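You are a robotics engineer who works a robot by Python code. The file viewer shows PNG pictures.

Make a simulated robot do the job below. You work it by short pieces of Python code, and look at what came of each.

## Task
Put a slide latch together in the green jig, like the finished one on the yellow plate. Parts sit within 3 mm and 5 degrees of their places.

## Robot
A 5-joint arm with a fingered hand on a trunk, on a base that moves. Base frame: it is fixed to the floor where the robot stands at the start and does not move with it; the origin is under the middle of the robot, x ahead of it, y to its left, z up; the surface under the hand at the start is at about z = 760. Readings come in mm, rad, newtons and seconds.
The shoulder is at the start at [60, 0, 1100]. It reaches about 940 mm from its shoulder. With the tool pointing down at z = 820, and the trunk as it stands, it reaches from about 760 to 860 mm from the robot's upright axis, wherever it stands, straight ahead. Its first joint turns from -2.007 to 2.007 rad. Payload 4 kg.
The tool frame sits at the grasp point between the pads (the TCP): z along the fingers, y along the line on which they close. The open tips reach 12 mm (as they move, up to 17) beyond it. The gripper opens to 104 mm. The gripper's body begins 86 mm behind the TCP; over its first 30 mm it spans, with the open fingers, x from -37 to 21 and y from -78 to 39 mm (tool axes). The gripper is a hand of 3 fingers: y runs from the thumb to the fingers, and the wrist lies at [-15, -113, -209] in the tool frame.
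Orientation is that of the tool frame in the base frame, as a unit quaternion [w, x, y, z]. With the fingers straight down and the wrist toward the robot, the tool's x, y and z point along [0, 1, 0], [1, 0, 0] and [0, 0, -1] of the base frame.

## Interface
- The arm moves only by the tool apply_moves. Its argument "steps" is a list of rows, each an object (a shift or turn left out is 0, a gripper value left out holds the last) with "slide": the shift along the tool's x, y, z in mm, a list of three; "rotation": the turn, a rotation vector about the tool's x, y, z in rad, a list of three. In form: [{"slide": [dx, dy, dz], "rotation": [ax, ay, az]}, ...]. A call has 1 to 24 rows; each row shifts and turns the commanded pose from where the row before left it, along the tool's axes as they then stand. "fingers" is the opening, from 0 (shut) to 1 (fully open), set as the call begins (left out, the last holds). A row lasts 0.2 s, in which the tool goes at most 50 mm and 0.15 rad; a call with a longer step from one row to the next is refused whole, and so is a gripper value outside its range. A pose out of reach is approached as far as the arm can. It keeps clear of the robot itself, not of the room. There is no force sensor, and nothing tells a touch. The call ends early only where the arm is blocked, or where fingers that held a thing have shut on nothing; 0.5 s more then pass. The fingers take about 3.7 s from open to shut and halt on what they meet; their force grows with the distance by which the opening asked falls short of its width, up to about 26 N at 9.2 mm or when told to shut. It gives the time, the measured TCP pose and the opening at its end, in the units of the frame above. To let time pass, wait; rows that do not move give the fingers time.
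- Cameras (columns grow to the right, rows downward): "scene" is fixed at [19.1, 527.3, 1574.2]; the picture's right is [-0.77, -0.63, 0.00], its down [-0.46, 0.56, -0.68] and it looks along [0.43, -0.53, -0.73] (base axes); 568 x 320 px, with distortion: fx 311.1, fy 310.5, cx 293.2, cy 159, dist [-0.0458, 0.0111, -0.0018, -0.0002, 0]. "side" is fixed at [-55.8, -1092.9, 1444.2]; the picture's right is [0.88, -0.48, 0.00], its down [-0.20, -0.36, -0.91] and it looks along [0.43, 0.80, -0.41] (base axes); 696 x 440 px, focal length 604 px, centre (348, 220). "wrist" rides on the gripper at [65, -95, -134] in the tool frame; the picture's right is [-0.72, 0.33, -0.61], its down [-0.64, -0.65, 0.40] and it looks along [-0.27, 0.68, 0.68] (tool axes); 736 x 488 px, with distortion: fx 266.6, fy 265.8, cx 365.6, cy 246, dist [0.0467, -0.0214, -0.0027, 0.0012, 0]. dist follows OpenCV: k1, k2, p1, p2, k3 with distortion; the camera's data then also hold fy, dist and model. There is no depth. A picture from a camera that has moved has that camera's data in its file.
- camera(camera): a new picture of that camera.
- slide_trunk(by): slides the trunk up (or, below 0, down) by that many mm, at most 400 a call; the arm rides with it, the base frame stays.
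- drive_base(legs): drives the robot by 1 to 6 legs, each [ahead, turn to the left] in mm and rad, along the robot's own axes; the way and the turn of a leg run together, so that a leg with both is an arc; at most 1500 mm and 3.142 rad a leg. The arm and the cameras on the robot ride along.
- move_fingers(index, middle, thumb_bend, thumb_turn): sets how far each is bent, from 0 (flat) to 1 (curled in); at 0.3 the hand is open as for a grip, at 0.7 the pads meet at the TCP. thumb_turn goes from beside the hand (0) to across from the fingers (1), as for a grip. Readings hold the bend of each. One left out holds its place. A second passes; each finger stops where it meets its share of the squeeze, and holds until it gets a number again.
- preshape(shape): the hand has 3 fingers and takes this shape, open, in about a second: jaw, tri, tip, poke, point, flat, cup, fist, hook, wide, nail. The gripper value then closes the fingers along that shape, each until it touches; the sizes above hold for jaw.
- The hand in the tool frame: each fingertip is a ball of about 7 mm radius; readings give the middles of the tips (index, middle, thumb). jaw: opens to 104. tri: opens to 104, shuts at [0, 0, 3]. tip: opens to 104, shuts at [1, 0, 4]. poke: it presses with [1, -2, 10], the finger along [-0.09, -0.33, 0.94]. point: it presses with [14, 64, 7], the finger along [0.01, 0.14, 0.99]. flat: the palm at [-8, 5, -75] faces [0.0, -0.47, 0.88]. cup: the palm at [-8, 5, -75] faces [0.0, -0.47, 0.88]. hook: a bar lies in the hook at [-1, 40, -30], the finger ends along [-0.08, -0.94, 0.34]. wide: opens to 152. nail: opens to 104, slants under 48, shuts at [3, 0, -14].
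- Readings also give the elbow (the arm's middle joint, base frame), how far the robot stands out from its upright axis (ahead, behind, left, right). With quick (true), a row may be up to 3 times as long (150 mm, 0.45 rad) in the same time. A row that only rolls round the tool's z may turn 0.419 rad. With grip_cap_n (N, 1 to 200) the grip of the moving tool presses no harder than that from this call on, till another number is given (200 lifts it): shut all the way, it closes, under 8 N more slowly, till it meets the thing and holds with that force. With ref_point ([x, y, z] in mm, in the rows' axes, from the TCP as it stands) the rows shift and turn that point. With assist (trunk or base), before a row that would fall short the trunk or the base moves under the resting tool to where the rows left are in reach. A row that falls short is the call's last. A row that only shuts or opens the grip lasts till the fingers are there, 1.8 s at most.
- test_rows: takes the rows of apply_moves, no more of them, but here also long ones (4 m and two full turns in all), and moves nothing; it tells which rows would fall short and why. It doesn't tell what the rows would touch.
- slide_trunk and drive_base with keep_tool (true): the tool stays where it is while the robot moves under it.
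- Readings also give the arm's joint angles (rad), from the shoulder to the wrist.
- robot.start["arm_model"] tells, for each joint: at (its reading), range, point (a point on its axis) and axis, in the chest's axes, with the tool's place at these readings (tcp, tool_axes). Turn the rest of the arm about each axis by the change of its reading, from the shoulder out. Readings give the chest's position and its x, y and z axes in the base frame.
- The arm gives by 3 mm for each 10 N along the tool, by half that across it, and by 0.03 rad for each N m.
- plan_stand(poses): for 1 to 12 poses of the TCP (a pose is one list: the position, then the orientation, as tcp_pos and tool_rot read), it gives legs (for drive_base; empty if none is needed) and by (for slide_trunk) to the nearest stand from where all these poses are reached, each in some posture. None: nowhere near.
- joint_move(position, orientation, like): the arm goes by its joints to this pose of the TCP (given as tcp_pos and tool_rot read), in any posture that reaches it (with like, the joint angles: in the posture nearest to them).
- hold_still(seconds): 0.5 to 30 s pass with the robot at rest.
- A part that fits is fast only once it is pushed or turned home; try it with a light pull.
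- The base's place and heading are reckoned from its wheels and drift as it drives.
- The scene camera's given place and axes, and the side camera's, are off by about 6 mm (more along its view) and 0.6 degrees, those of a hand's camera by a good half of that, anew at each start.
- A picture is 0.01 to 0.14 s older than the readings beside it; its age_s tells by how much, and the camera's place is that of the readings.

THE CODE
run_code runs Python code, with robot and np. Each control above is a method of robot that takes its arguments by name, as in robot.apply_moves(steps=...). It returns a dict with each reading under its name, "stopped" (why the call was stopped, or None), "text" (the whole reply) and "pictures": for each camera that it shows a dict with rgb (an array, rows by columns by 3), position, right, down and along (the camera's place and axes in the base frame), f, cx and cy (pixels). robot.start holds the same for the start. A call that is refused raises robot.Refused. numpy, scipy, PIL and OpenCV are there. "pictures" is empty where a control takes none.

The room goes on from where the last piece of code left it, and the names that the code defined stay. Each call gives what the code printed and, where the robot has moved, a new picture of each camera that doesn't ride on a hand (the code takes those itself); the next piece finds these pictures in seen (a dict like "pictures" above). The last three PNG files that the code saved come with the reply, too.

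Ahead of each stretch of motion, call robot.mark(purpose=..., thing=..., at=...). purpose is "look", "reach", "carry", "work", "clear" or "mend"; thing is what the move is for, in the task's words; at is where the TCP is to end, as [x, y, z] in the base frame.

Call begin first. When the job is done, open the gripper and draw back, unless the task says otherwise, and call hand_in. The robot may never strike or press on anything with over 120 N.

Request:
begin()

```text
The code runs in /workdir/runs/start0.
t: 0.0
tcp_pos: [587.0, -334.9, 1019.5]
tool_rot: [-0.002, 0.884, 0.467, 0.003]
finger_gap: 103.6
shape: jaw
bend: [0.3, 0.3, 0.3, 0.97]
fingertips: [[5.6, 57.6, 3.5], [-11.0, 59.1, 3.9], [0.0, -58.4, 2.3]]
joint angles: [0.592, 0.476, 0.0, 1.651, 0.0, 0.368, 0.007]
elbow: [216.6, -104.4, 1383.2]
trunk travel left (down, up): [-613.0, 377.0]
robot x, y, heading: [3.1, -2.4, -0.003]
stands out: [649.0, 286.0, 326.0, 394.0]
chest position: [0.6, 0.5, 1100.0]
chest axes: [[1.0, 0.0, 0.0], [0.0, 1.0, 0.0], [0.0, 0.0, 1.0]]
at 0 s; pictures: scene, side
```

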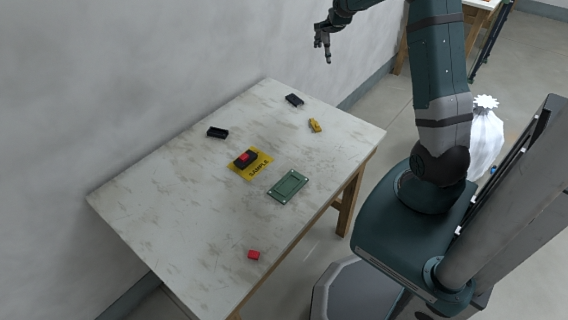

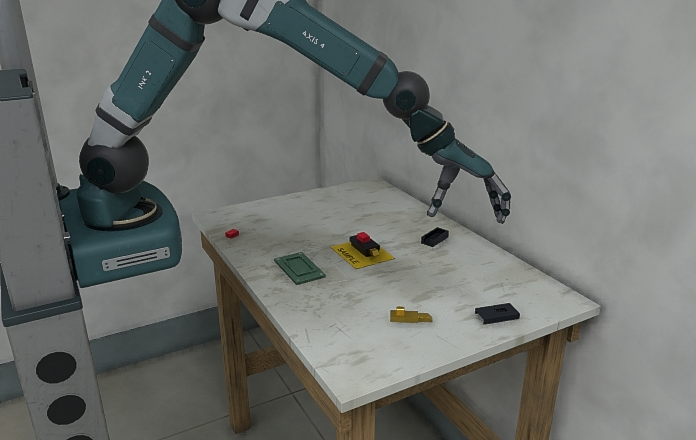

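```python
from PIL import Image
import cv2, json
s=robot.start
for k,v in s.items():
    if k!='pictures': print(k,v)
for k,p in s['pictures'].items():
    print(k,{a:(b if a!='rgb' else b.shape) for a,b in p.items()})
def crop(p,box,sc,name):
    im=Image.fromarray(p['rgb'] if isinstance(p,dict) else p).crop(box)
    im=im.resize((int(im.width*sc),int(im.height*sc)),Image.BICUBIC); im.save(name)
crop(s['pictures']['scene'],(180,70,360,280),5,'a.png')
crop(s['pictures']['side'],(210,200,540,340),4.5,'b.png')
w=robot.camera(camera='wrist')
print(w['text'])
Image.fromarray(w['pictures']['wrist']['rgb']).save('c.png')
print({a:(b if a!='rgb' else b.shape) for a,b in w['pictures']['wrist'].items()})
```

```text
stopped None
text t: 0.0
tcp_pos: [587.0, -334.9, 1019.5]
tool_rot: [-0.002, 0.884, 0.467, 0.003]
finger_gap: 103.6
shape: jaw
bend: [0.3, 0.3, 0.3, 0.97]
fingertips: [[5.6, 57.6, 3.5], [-11.0, 59.1, 3.9], [0.0, -58.4, 2.3]]
joint angles: [0.592, 0.476, 0.0, 1.651, 0.0, 0.368, 0.007]
elbow: [216.6, -104.4, 1383.2]
trunk travel left (down, up): [-613.0, 377.0]
robot x, y, heading: [3.1, -2.4, -0.003]
stands out: [649.0, 286.0, 326.0, 394.0]
chest position: [0.6, 0.5, 1100.0]
chest axes: [[1.0, 0.0, 0.0], [0.0, 1.0, 0.0], [0.0, 0.0, 1.0]]
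t 0.0
tcp_pos [587.0, -334.9, 1019.5]
tool_rot [-0.002, 0.884, 0.467, 0.003]
finger_gap 103.6
shape jaw
bend [0.3, 0.3, 0.3, 0.97]
fingertips [[5.6, 57.6, 3.5], [-11.0, 59.1, 3.9], [0.0, -58.4, 2.3]]
joint angles [0.592, 0.476, 0.0, 1.651, 0.0, 0.368, 0.007]
elbow [216.6, -104.4, 1383.2]
trunk travel left (down, up) [-613.0, 377.0]
robot x, y, heading [3.1, -2.4, -0.003]
stands out [649.0, 286.0, 326.0, 394.0]
chest position [0.6, 0.5, 1100.0]
chest axes [[1.0, 0.0, 0.0], [0.0, 1.0, 0.0], [0.0, 0.0, 1.0]]
arm_model {'at': [0.59097, 0.47717, 0.0, 1.65073, 0.0, 0.36792, 0.00733], 'range': [[-1.95477, 1.95477], [-0.31416, 2.70526], [0.0, 0.0], [0.03491, 2.56563], [0.0, 0.0], [-2.00713, 2.00713], [-3.00197, 3.00197]], 'point': [[60.0, 0.0, -99.9], [60.0, 0.0, 0.1], [98.8, -26.0, 90.5], [216.9, -105.3, 284.4], [313.3, -170.0, 256.1], [483.3, -284.0, 128.6], [518.3, -307.5, 72.7]], 'axis': [[0.0, 0.0, -1.0], [0.5572, 0.8304, 0.0], [0.0, 0.0, 0.0], [0.5572, 0.8304, 0.0], [0.0, 0.0, 0.0], [0.5572, 0.8304, 0.0], [0.4998, -0.3353, -0.7986]], 'slides': [False, False, False, False, False, False, False], 'tcp': [586.2, -334.6, -80.6], 'tool_axes': [[0.562, 0.8271, 0.0044], [0.8271, -0.562, 0.0], [0.0025, 0.0037, -1.0]]}
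scene {'position': array([  19.1,  527.3, 1574.2]), 'right': array([-0.7737, -0.6335,  0.    ]), 'down': array([-0.4617,  0.5639, -0.6847]), 'along': array([ 0.4337, -0.5298, -0.7289]), 'f': 311.1, 'cx': 293.2, 'cy': 159.0, 'fy': 310.5, 'dist': array([-0.0458,  0.0111, -0.0018, -0.0002,  0.    ]), 'model': 'radial', 'age_s': 0.096, 'rgb': (320, 568, 3)}
wrist {'position': array([ 543.2, -227.2, 1154.5]), 'right': array([-0.1355, -0.7813,  0.6093]), 'down': array([-0.899 , -0.1615, -0.407 ]), 'along': array([ 0.4164, -0.6029, -0.6805]), 'f': 266.6, 'cx': 365.6, 'cy': 246.0, 'fy': 265.8, 'dist': array([ 0.0467, -0.0214, -0.0027,  0.0012,  0.    ]), 'model': 'radial', 'age_s': 0.024, 'rgb': (488, 736, 3)}
side {'position': array([  -55.8, -1092.9,  1444.2]), 'right': array([ 0.8798, -0.4754,  0.    ]), 'down': array([-0.195 , -0.3609, -0.912 ]), 'along': array([ 0.4335,  0.8024, -0.4102]), 'f': 604.4, 'cx': 348.0, 'cy': 220.0, 'age_s': 0.094, 'rgb': (440, 696, 3)}
taken
{'position': array([ 543.2, -227.2, 1154.5]), 'right': array([-0.1355, -0.7813,  0.6093]), 'down': array([-0.899 , -0.1615, -0.407 ]), 'along': array([ 0.4164, -0.6029, -0.6805]), 'f': 266.6, 'cx': 365.6, 'cy': 246.0, 'fy': 265.8, 'dist': array([ 0.0467, -0.0214, -0.0027,  0.0012,  0.    ]), 'model': 'radial', 'age_s': 0.024, 'rgb': (488, 736, 3)}
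at 0 s; pictures: a.png, b.png, c.png
```

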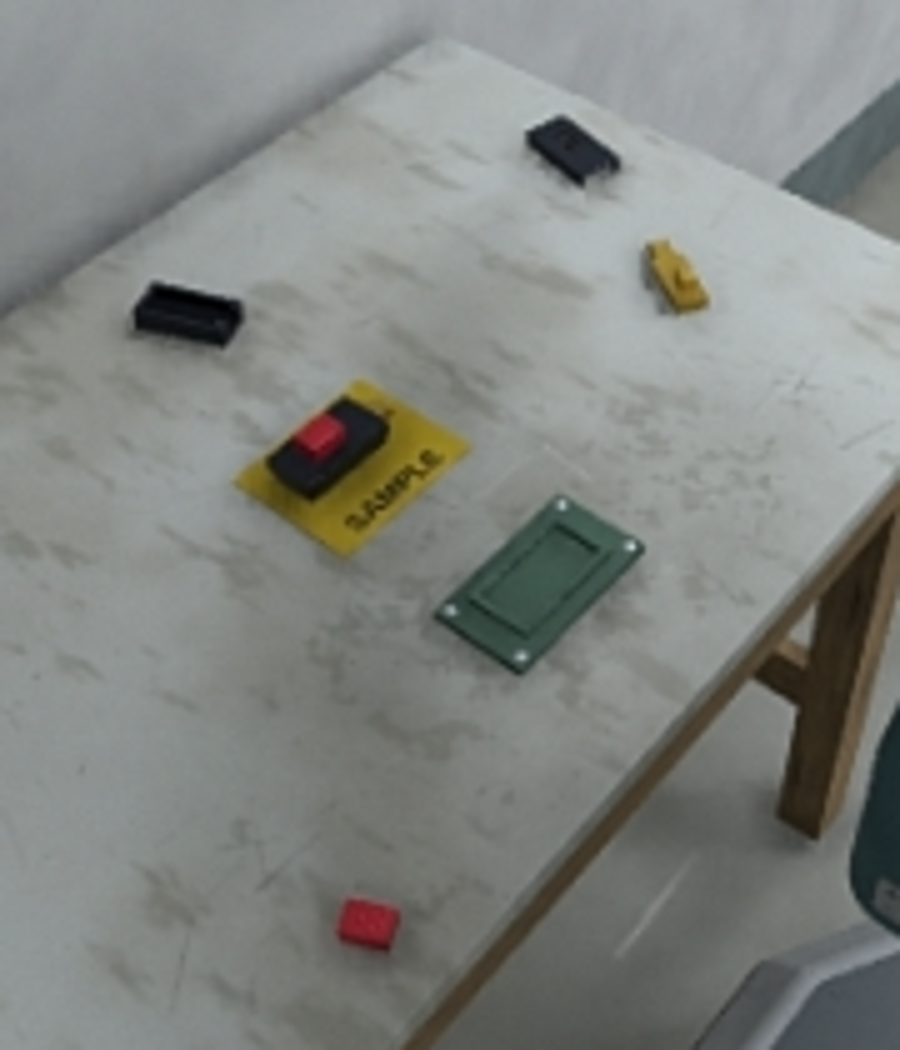

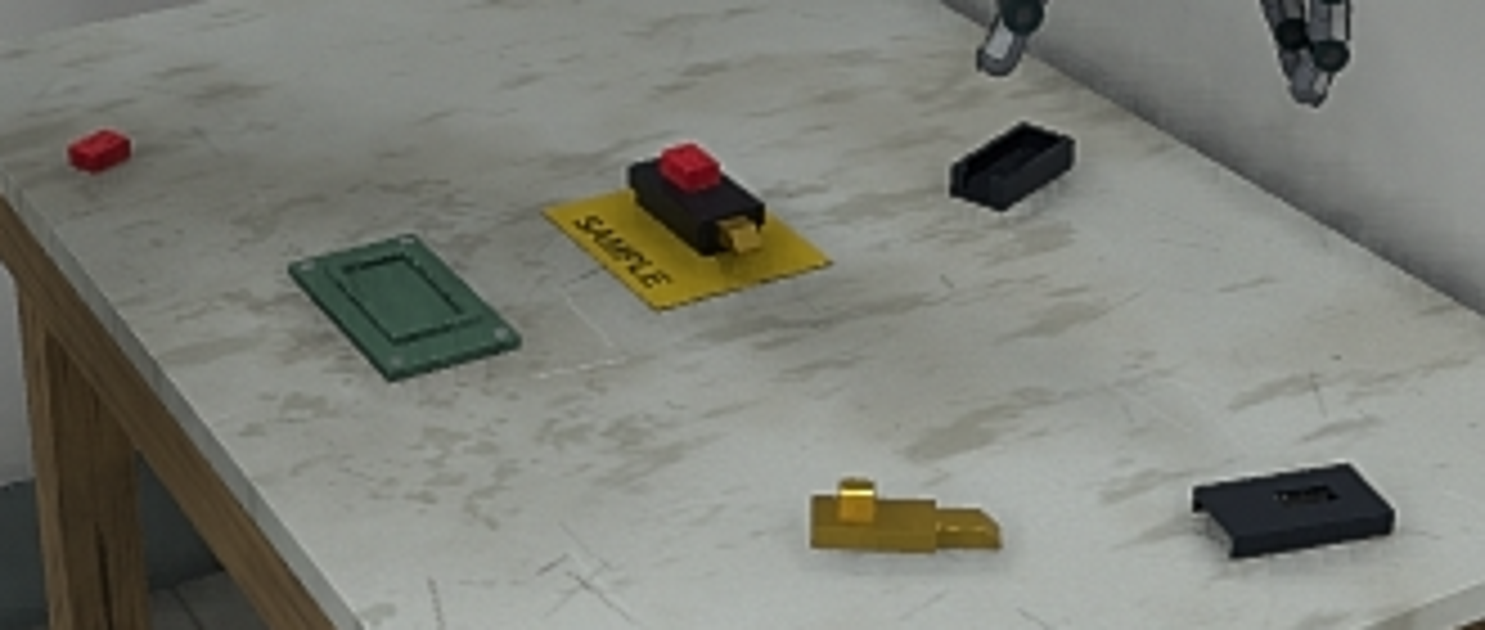

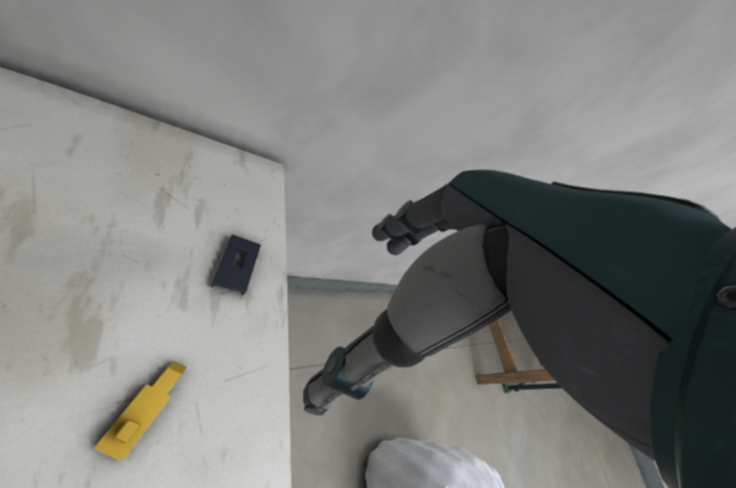

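```python
from scipy.spatial.transform import Rotation as Rot
from scipy.optimize import least_squares
np.set_printoptions(precision=2,suppress=True,linewidth=160)
def KD(p):
    K=np.array([[p['f'],0,p['cx']],[0,p.get('fy',p['f']),p['cy']],[0,0,1.]]); D=np.array(p.get('dist',np.zeros(5)),float); return K,D
def RC(p):
    R=np.array([p['right'],p['down'],p['along']],float); u,_,vt=np.linalg.svd(R); return u@vt
def ray(p,uv):
    K,D=KD(p); n=cv2.undistortPointsIter(np.array([[uv]],float),K,D,None,None,(3,100,1e-9))[0,0]
    d=RC(p).T@np.array([n[0],n[1],1]); return np.array(p['position'],float),d/np.linalg.norm(d)
def onz(p,uv,z):
    o,d=ray(p,uv); return o+d*(z-o[2])/d[2]
def proj(p,X):
    K,D=KD(p); X=np.atleast_2d(np.array(X,float)); c=(X-p['position'])@RC(p).T
    x=c[:,0]/c[:,2]; y=c[:,1]/c[:,2]; r2=x*x+y*y; k=1+D[0]*r2+D[1]*r2**2+D[4]*r2**3
    xd=x*k+2*D[2]*x*y+D[3]*(r2+2*x*x); yd=y*k+D[2]*(r2+2*y*y)+2*D[3]*x*y
    return np.c_[K[0,0]*xd+K[0,2],K[1,1]*yd+K[1,2]]
def tri(obs):
    A=np.zeros((3,3));b=np.zeros(3);rs=[]
    for p,uv in obs:
        o,d=ray(p,uv);M=np.eye(3)-np.outer(d,d);A+=M;b+=M@o;rs.append((M,o))
    X=np.linalg.solve(A,b);return X,[round(float(np.linalg.norm(M@(X-o))),1) for M,o in rs]
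def ortho(p,x0,x1,y0,y1,z,sc):
    # up = +x, left = +y
    xs=np.arange(x1,x0,-1/sc); ys=np.arange(y1,y0,-1/sc)
    Y,X=np.meshgrid(ys,xs); uv=proj(p,np.c_[X.ravel(),Y.ravel(),np.full(X.size,z)]).astype(np.float32)
    return cv2.remap(p['rgb'],uv[:,0].reshape(X.shape),uv[:,1].reshape(X.shape),cv2.INTER_CUBIC)
S0=s['pictures']['scene'];D0=s['pictures']['side'];W0=s['pictures']['wrist']
def grid(im,x0,x1,y0,y1,sc,st):
    im=im.copy()
    for x in range(int(np.ceil(x0/st)*st),int(x1),st):
        r=int((x1-x)*sc); cv2.line(im,(0,r),(15,r),(255,0,0),1); cv2.putText(im,str(x),(16,r+4),0,0.4,(255,0,0))
        for y in range(int(np.ceil(y0/st)*st),int(y1),st):
            cv2.circle(im,(int((y1-y)*sc),r),1,(255,0,255),-1)
    for y in range(int(np.ceil(y0/st)*st),int(y1),st):
        c=int((y1-y)*sc); cv2.line(im,(c,0),(c,15),(255,0,0),1); cv2.putText(im,str(y),(c-12,28),0,0.4,(255,0,0))
    return im
for p,n in((S0,'a.png'),(D0,'b.png')):
    Image.fromarray(grid(ortho(p,200,1000,-600,600,760,1.2),200,1000,-600,600,1.2,100)).save(n)
crop(W0,(70,210,290,480),4,'c.png')
sc_=lambda u,v:(180+u/5-.5,70+v/5-.5); sd_=lambda u,v:(210+u/4.5-.5,200+v/4.5-.5)
for n,a,b in [('screw',(562,504),(502,334)),('screw',(630,546),(397,362)),('screw',(520,656),(308,266)),('screw',(451,610),(406,241)),('knob',(370,918),(99,143)),('sknob',(320,430),(690,155)),('plate',(234,483),(635,186)),('plate',(345,556),(541,209)),('plate',(471,446),(657,309)),('plate',(360,379),(832,262))]:
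    print(n,*tri([(S0,sc_(*a)),(D0,sd_(*b))]))
```

```text
screw [462.45  -9.84 773.25] [2.7, 2.7]
screw [404.32 -10.3  772.86] [2.4, 2.4]
screw [403.51 104.09 772.9 ] [1.7, 1.7]
screw [460.74 105.16 773.44] [2.0, 2.0]
knob [351.44 292.57 777.4 ] [0.8, 0.8]
sknob [614.04  66.11 807.06] [2.8, 2.8]
plate [627.13 126.29 773.33] [20.7, 20.7]
plate [547.28 114.49 768.65] [3.0, 3.0]
plate [549.61 -14.44 767.7 ] [3.4, 3.4]
plate [657.86 -12.69 767.84] [4.0, 4.0]
at 0 s; pictures: a.png, b.png, c.png
```

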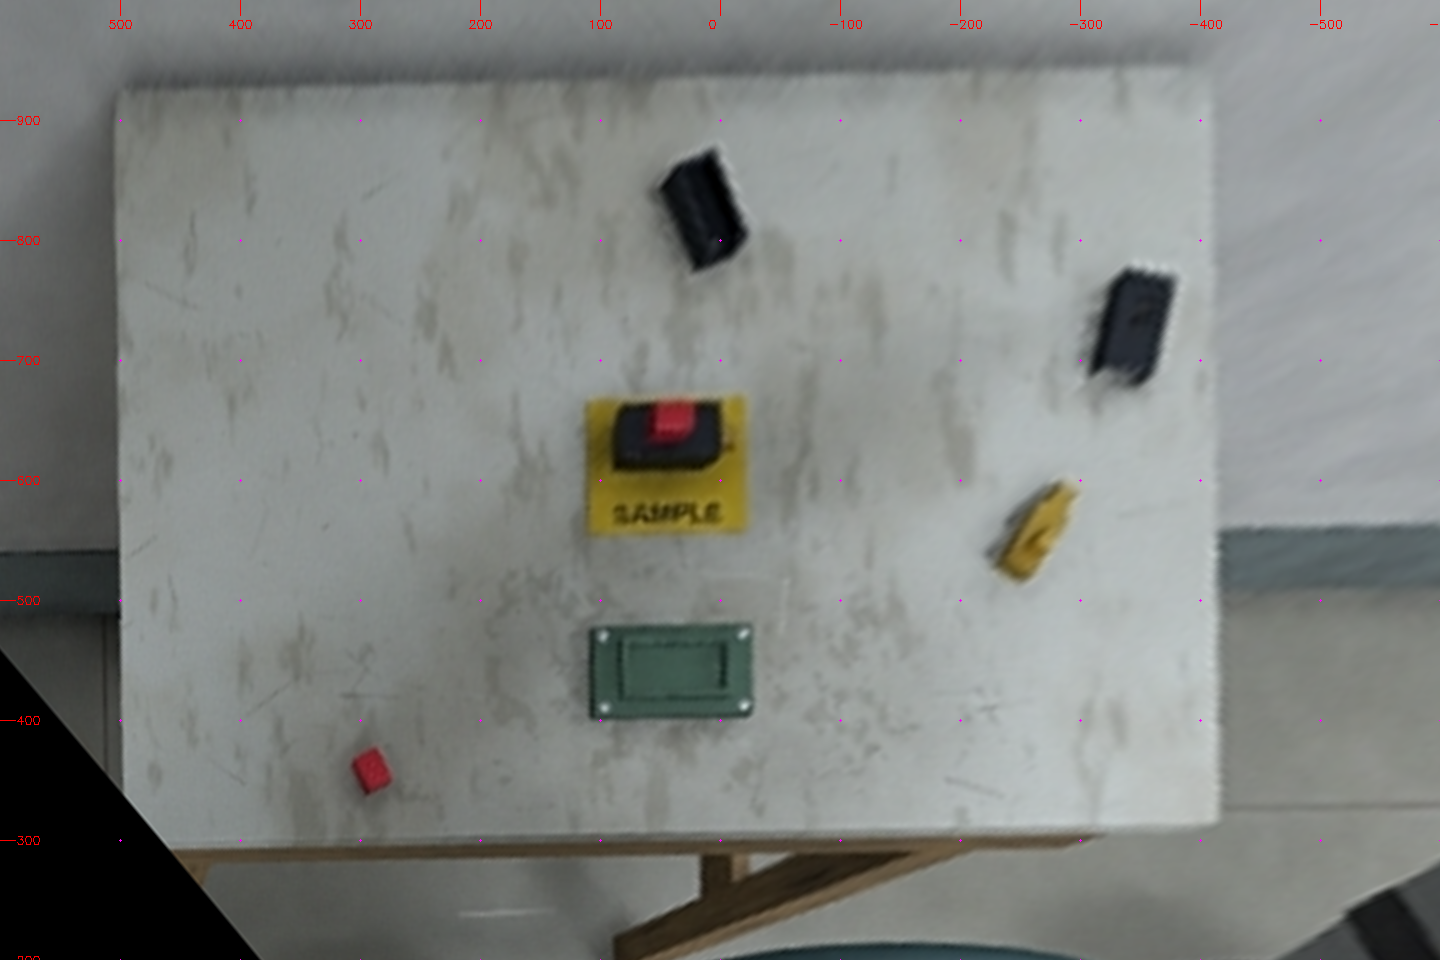

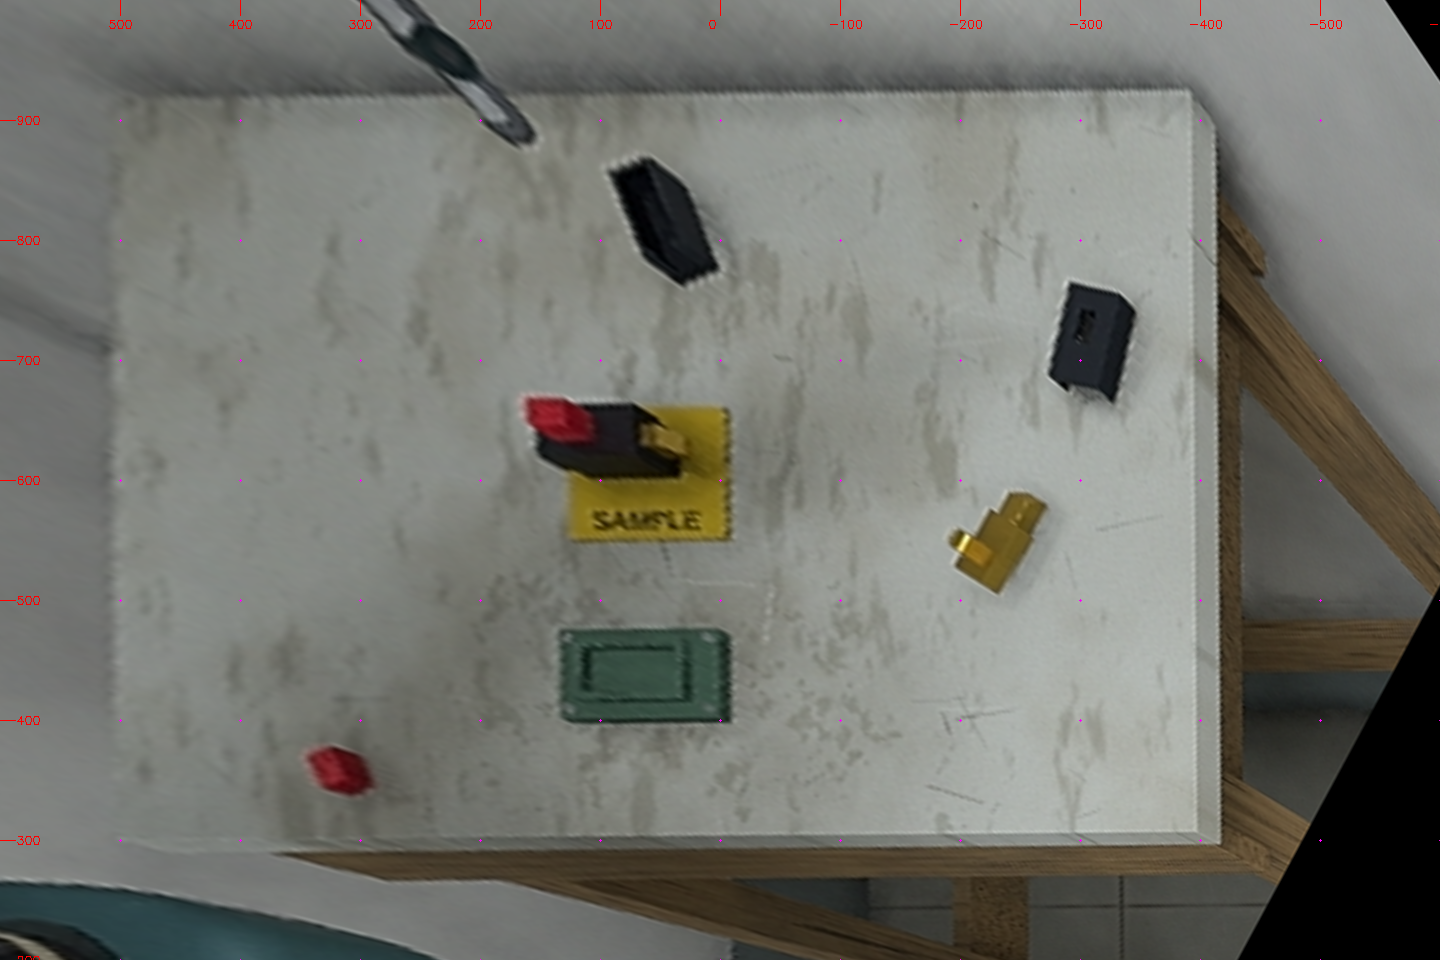

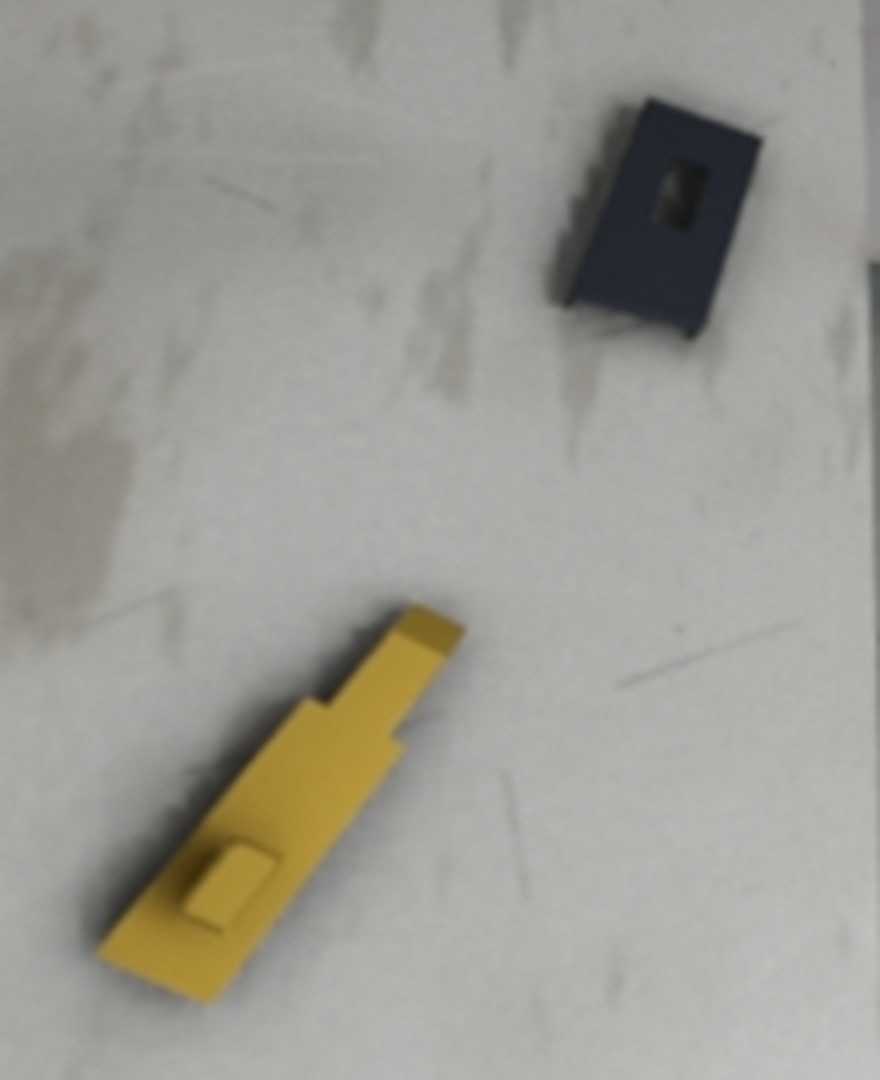

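```python
def snap(cam,n=8):
    acc=None
    for i in range(n):
        p=robot.camera(camera=cam)['pictures'][cam]
        acc=p['rgb'].astype(np.float32) if acc is None else acc+p['rgb']
    p=dict(p); p['f32']=acc/n; p['rgb']=np.clip(acc/n+.5,0,255).astype(np.uint8); return p
S0=snap('scene',16);D0=snap('side',16);W0=snap('wrist',16)
def zoom(p,box,sc,g=1.0,gain=1.0):
    a=p.get('f32',p['rgb']).astype(np.float32)[box[1]:box[3],box[0]:box[2]]
    a=cv2.resize(a,None,fx=sc,fy=sc,interpolation=cv2.INTER_CUBIC)
    return (np.clip(a*gain/255,0,1)**g*255).astype(np.uint8)
def save(a,n): Image.fromarray(a).save(n)
save(np.vstack([np.hstack([zoom(D0,(412,220,457,254),16,.6,2),zoom(S0,(196,116,241,150),16,.6,2)]),np.hstack([zoom(D0,(343,227,388,261),16,.6,2),zoom(S0,(224,142,269,176),16,.6,2)])]),'a.png')
save(np.vstack([np.hstack([zoom(D0,(468,293,528,333),12,.6,2),zoom(D0,(381,293,441,333),12,.8,1.3)]),np.hstack([zoom(D0,(270,248,330,288),12,.8,1.5),zoom(S0,(258,167,318,207),12,.8,1.5)])]),'b.png')
save(np.hstack([zoom(D0,(218,222,248,246),20,.8,1.3),zoom(S0,(239,243,269,267),20,.8,1.3)]),'c.png')
```

```text
at 0 s; pictures: a.png, b.png, c.png
```

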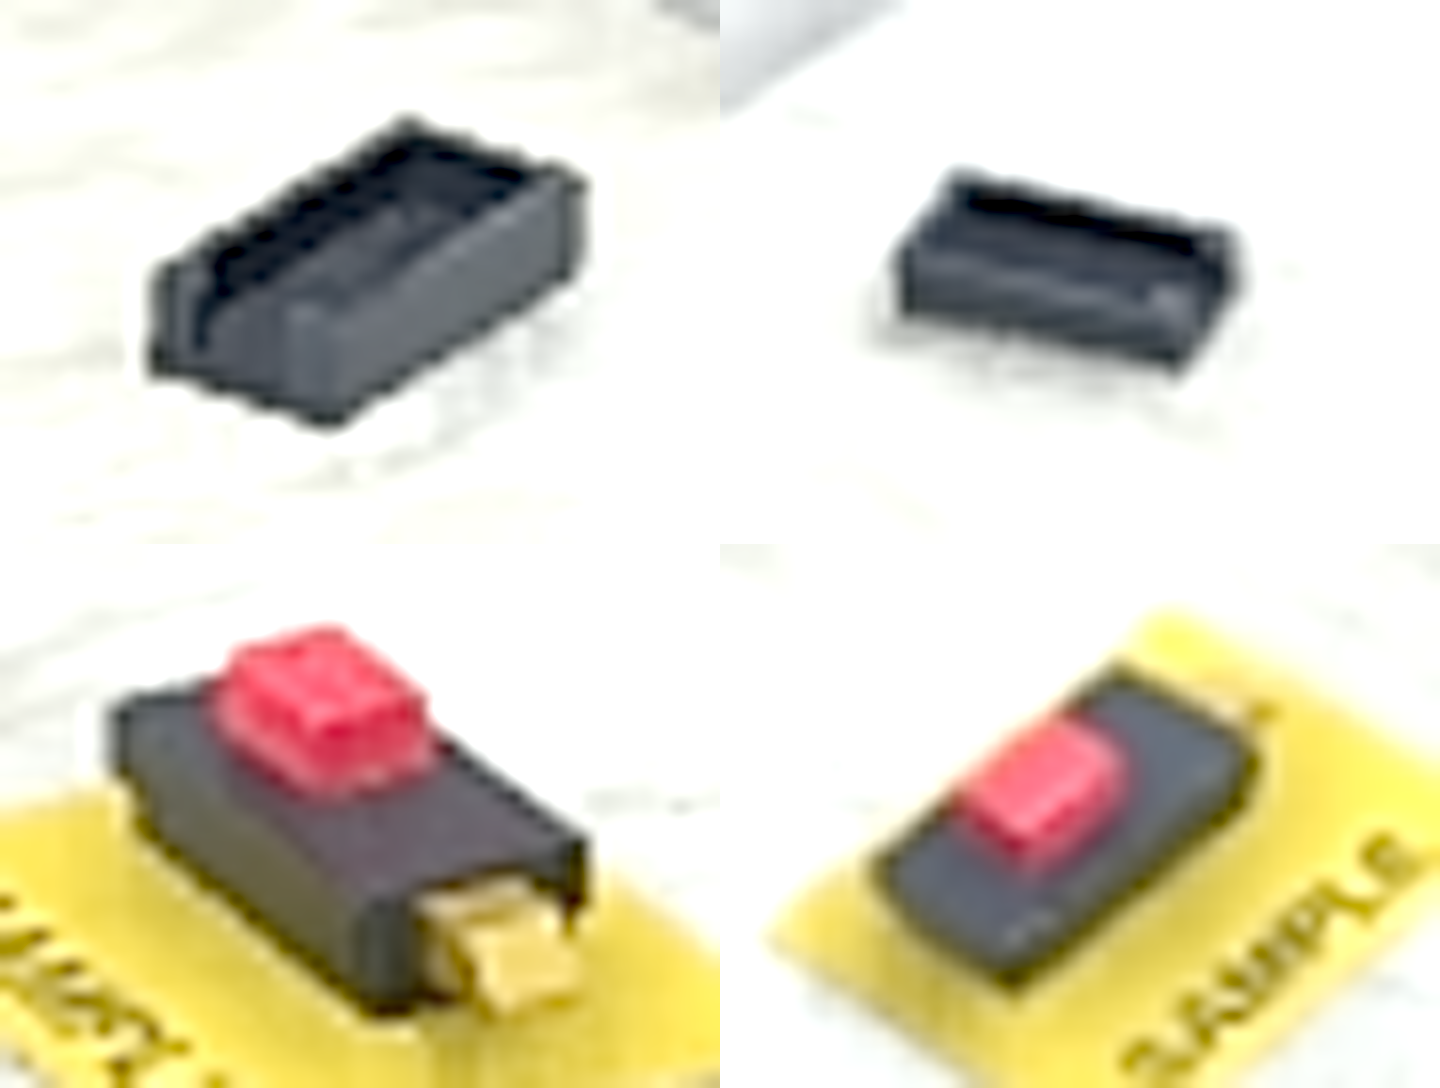

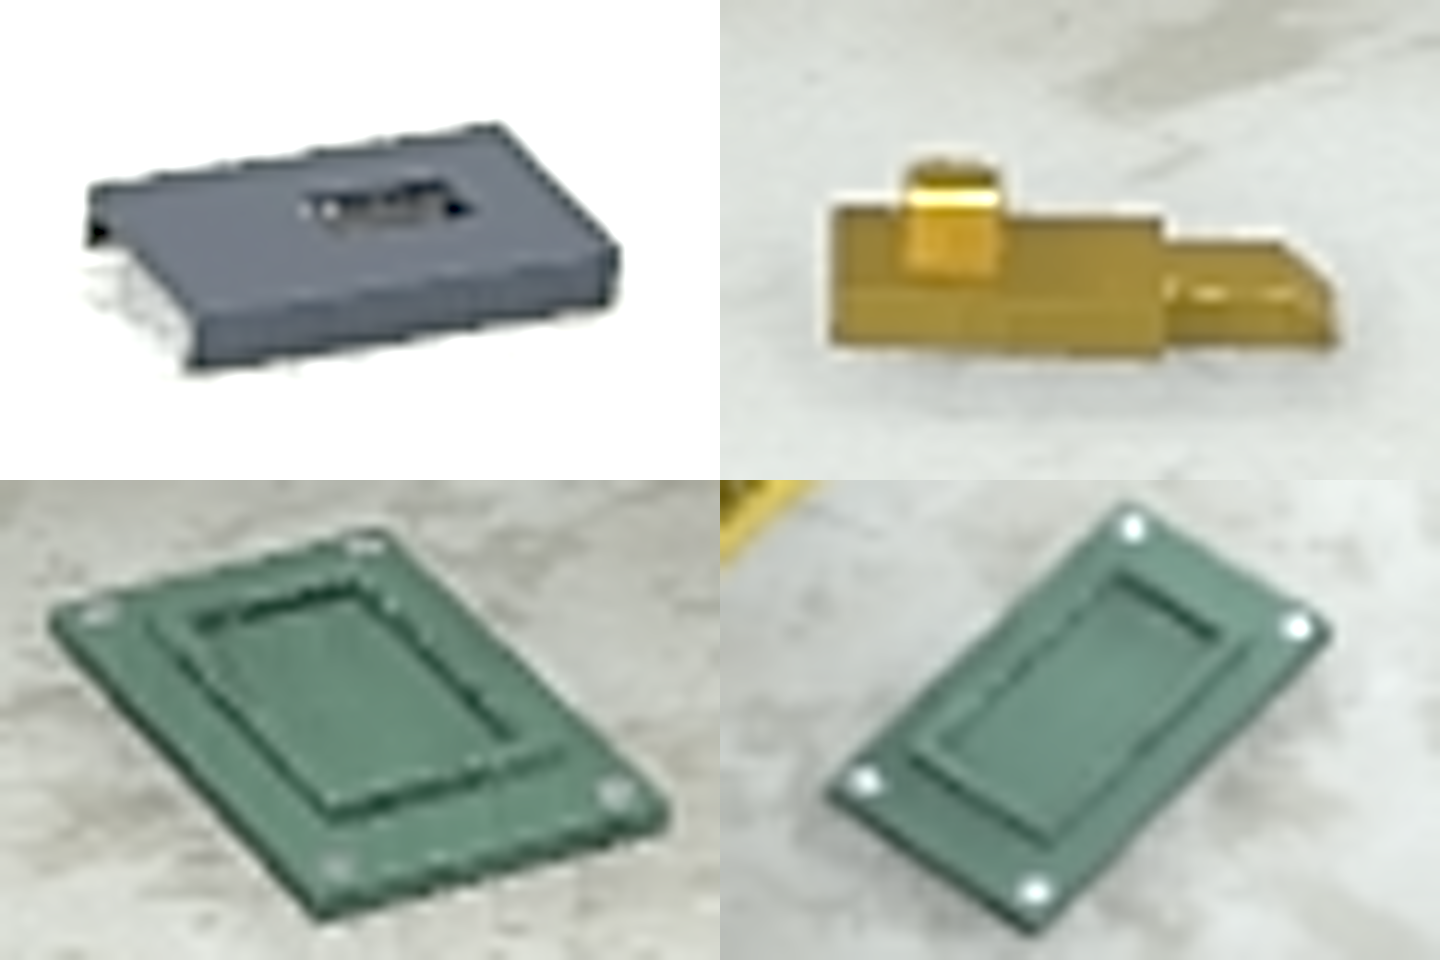

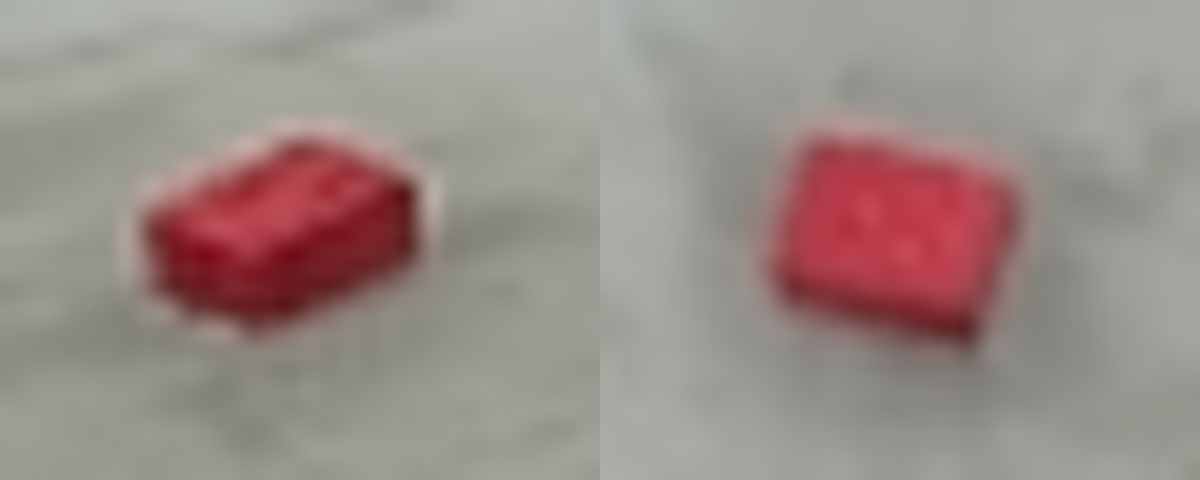

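```python
def ortho_m(p,x0,x1,y0,y1,z,sc):
    xs=np.arange(x1,x0,-1/sc); ys=np.arange(y1,y0,-1/sc)
    Y,X=np.meshgrid(ys,xs); P=np.c_[X.ravel(),Y.ravel(),np.full(X.size,z)]
    c=(P-p['position'])@RC(p).T; bad=(c[:,2]<=0)|(np.hypot(c[:,0],c[:,1])>1.7*c[:,2])
    uv=proj(p,P).astype(np.float32); uv[bad]=-10
    return cv2.remap(p['rgb'],uv[:,0].reshape(X.shape),uv[:,1].reshape(X.shape),cv2.INTER_CUBIC)
save(grid(ortho_m(S0,-600,1300,-2200,1000,0,.45),-600,1300,-2200,1000,.45,200),'a.png')
save(np.vstack([grid(ortho_m(D0,-100,1300,-2000,1500,0,.4),-100,1300,-2000,1500,.4,200),grid(ortho_m(W0,-100,1300,-2000,1500,0,.4),-100,1300,-2000,1500,.4,200)]),'b.png')
save(zoom(S0,(200,0,568,320),3.5,.8),'c.png')
r=robot.test_rows(steps=[{'slide':[0,0,0],'rotation':[0,0,.3]}]);print(r['text'])
r=robot.test_rows(steps=[{'slide':[0,0,200]}]);print(r['text'])
r=robot.test_rows(steps=[{'slide':[0,200,200]}]);print(r['text'])
r=robot.test_rows(steps=[{'slide':[0,-250,200]}]);print(r)
print([a for a in dir(robot) if not a.startswith('_')])
```

```text
would fall short: row 1 (row 1: the arm can't take that pose from this posture; short by 2.0 mm and 0.279 rad; no clear posture reaches the last pose from here; it does with the tool turned by [-0.052, -0.524, 0.0] rad about the base axes; with assist the robot looks for a place from which the rows are in reach)
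fingertips at the last pose, as now bent (base frame): [[627.0, -376.0, 1016.0], [614.0, -388.0, 1015.0], [549.0, -288.0, 1018.0]]
every row is in reach
fingertips at the last pose, as now bent (base frame): [[638.0, -361.0, 816.0], [629.0, -376.0, 815.0], [538.0, -301.0, 817.0]]
would fall short: row 1 (row 1: the arm is stretched; short by 18.0 mm and 0.0 rad; no clear posture reaches the last pose from here; it does with the tool turned by [-0.297, -0.436, 0.0] rad about the base axes; with assist the robot looks for a place from which the rows are in reach)
fingertips at the last pose, as now bent (base frame): [[803.0, -474.0, 816.0], [795.0, -488.0, 815.0], [703.0, -413.0, 817.0]]
{'stopped': None, 'text': 'every row is in reach\nfingertips at the last pose, as now bent (base frame): [[431.0, -221.0, 816.0], [423.0, -236.0, 815.0], [331.0, -160.0, 817.0]]', 'every row is in reach': '', 'fingertips at the last pose, as now bent (base frame)': [[431.0, -221.0, 816.0], [423.0, -236.0, 815.0], [331.0, -160.0, 817.0]], 'pictures': {}}
['Refused', 'start']
at 0 s; pictures: scene, side, a.png, b.png, c.png
```

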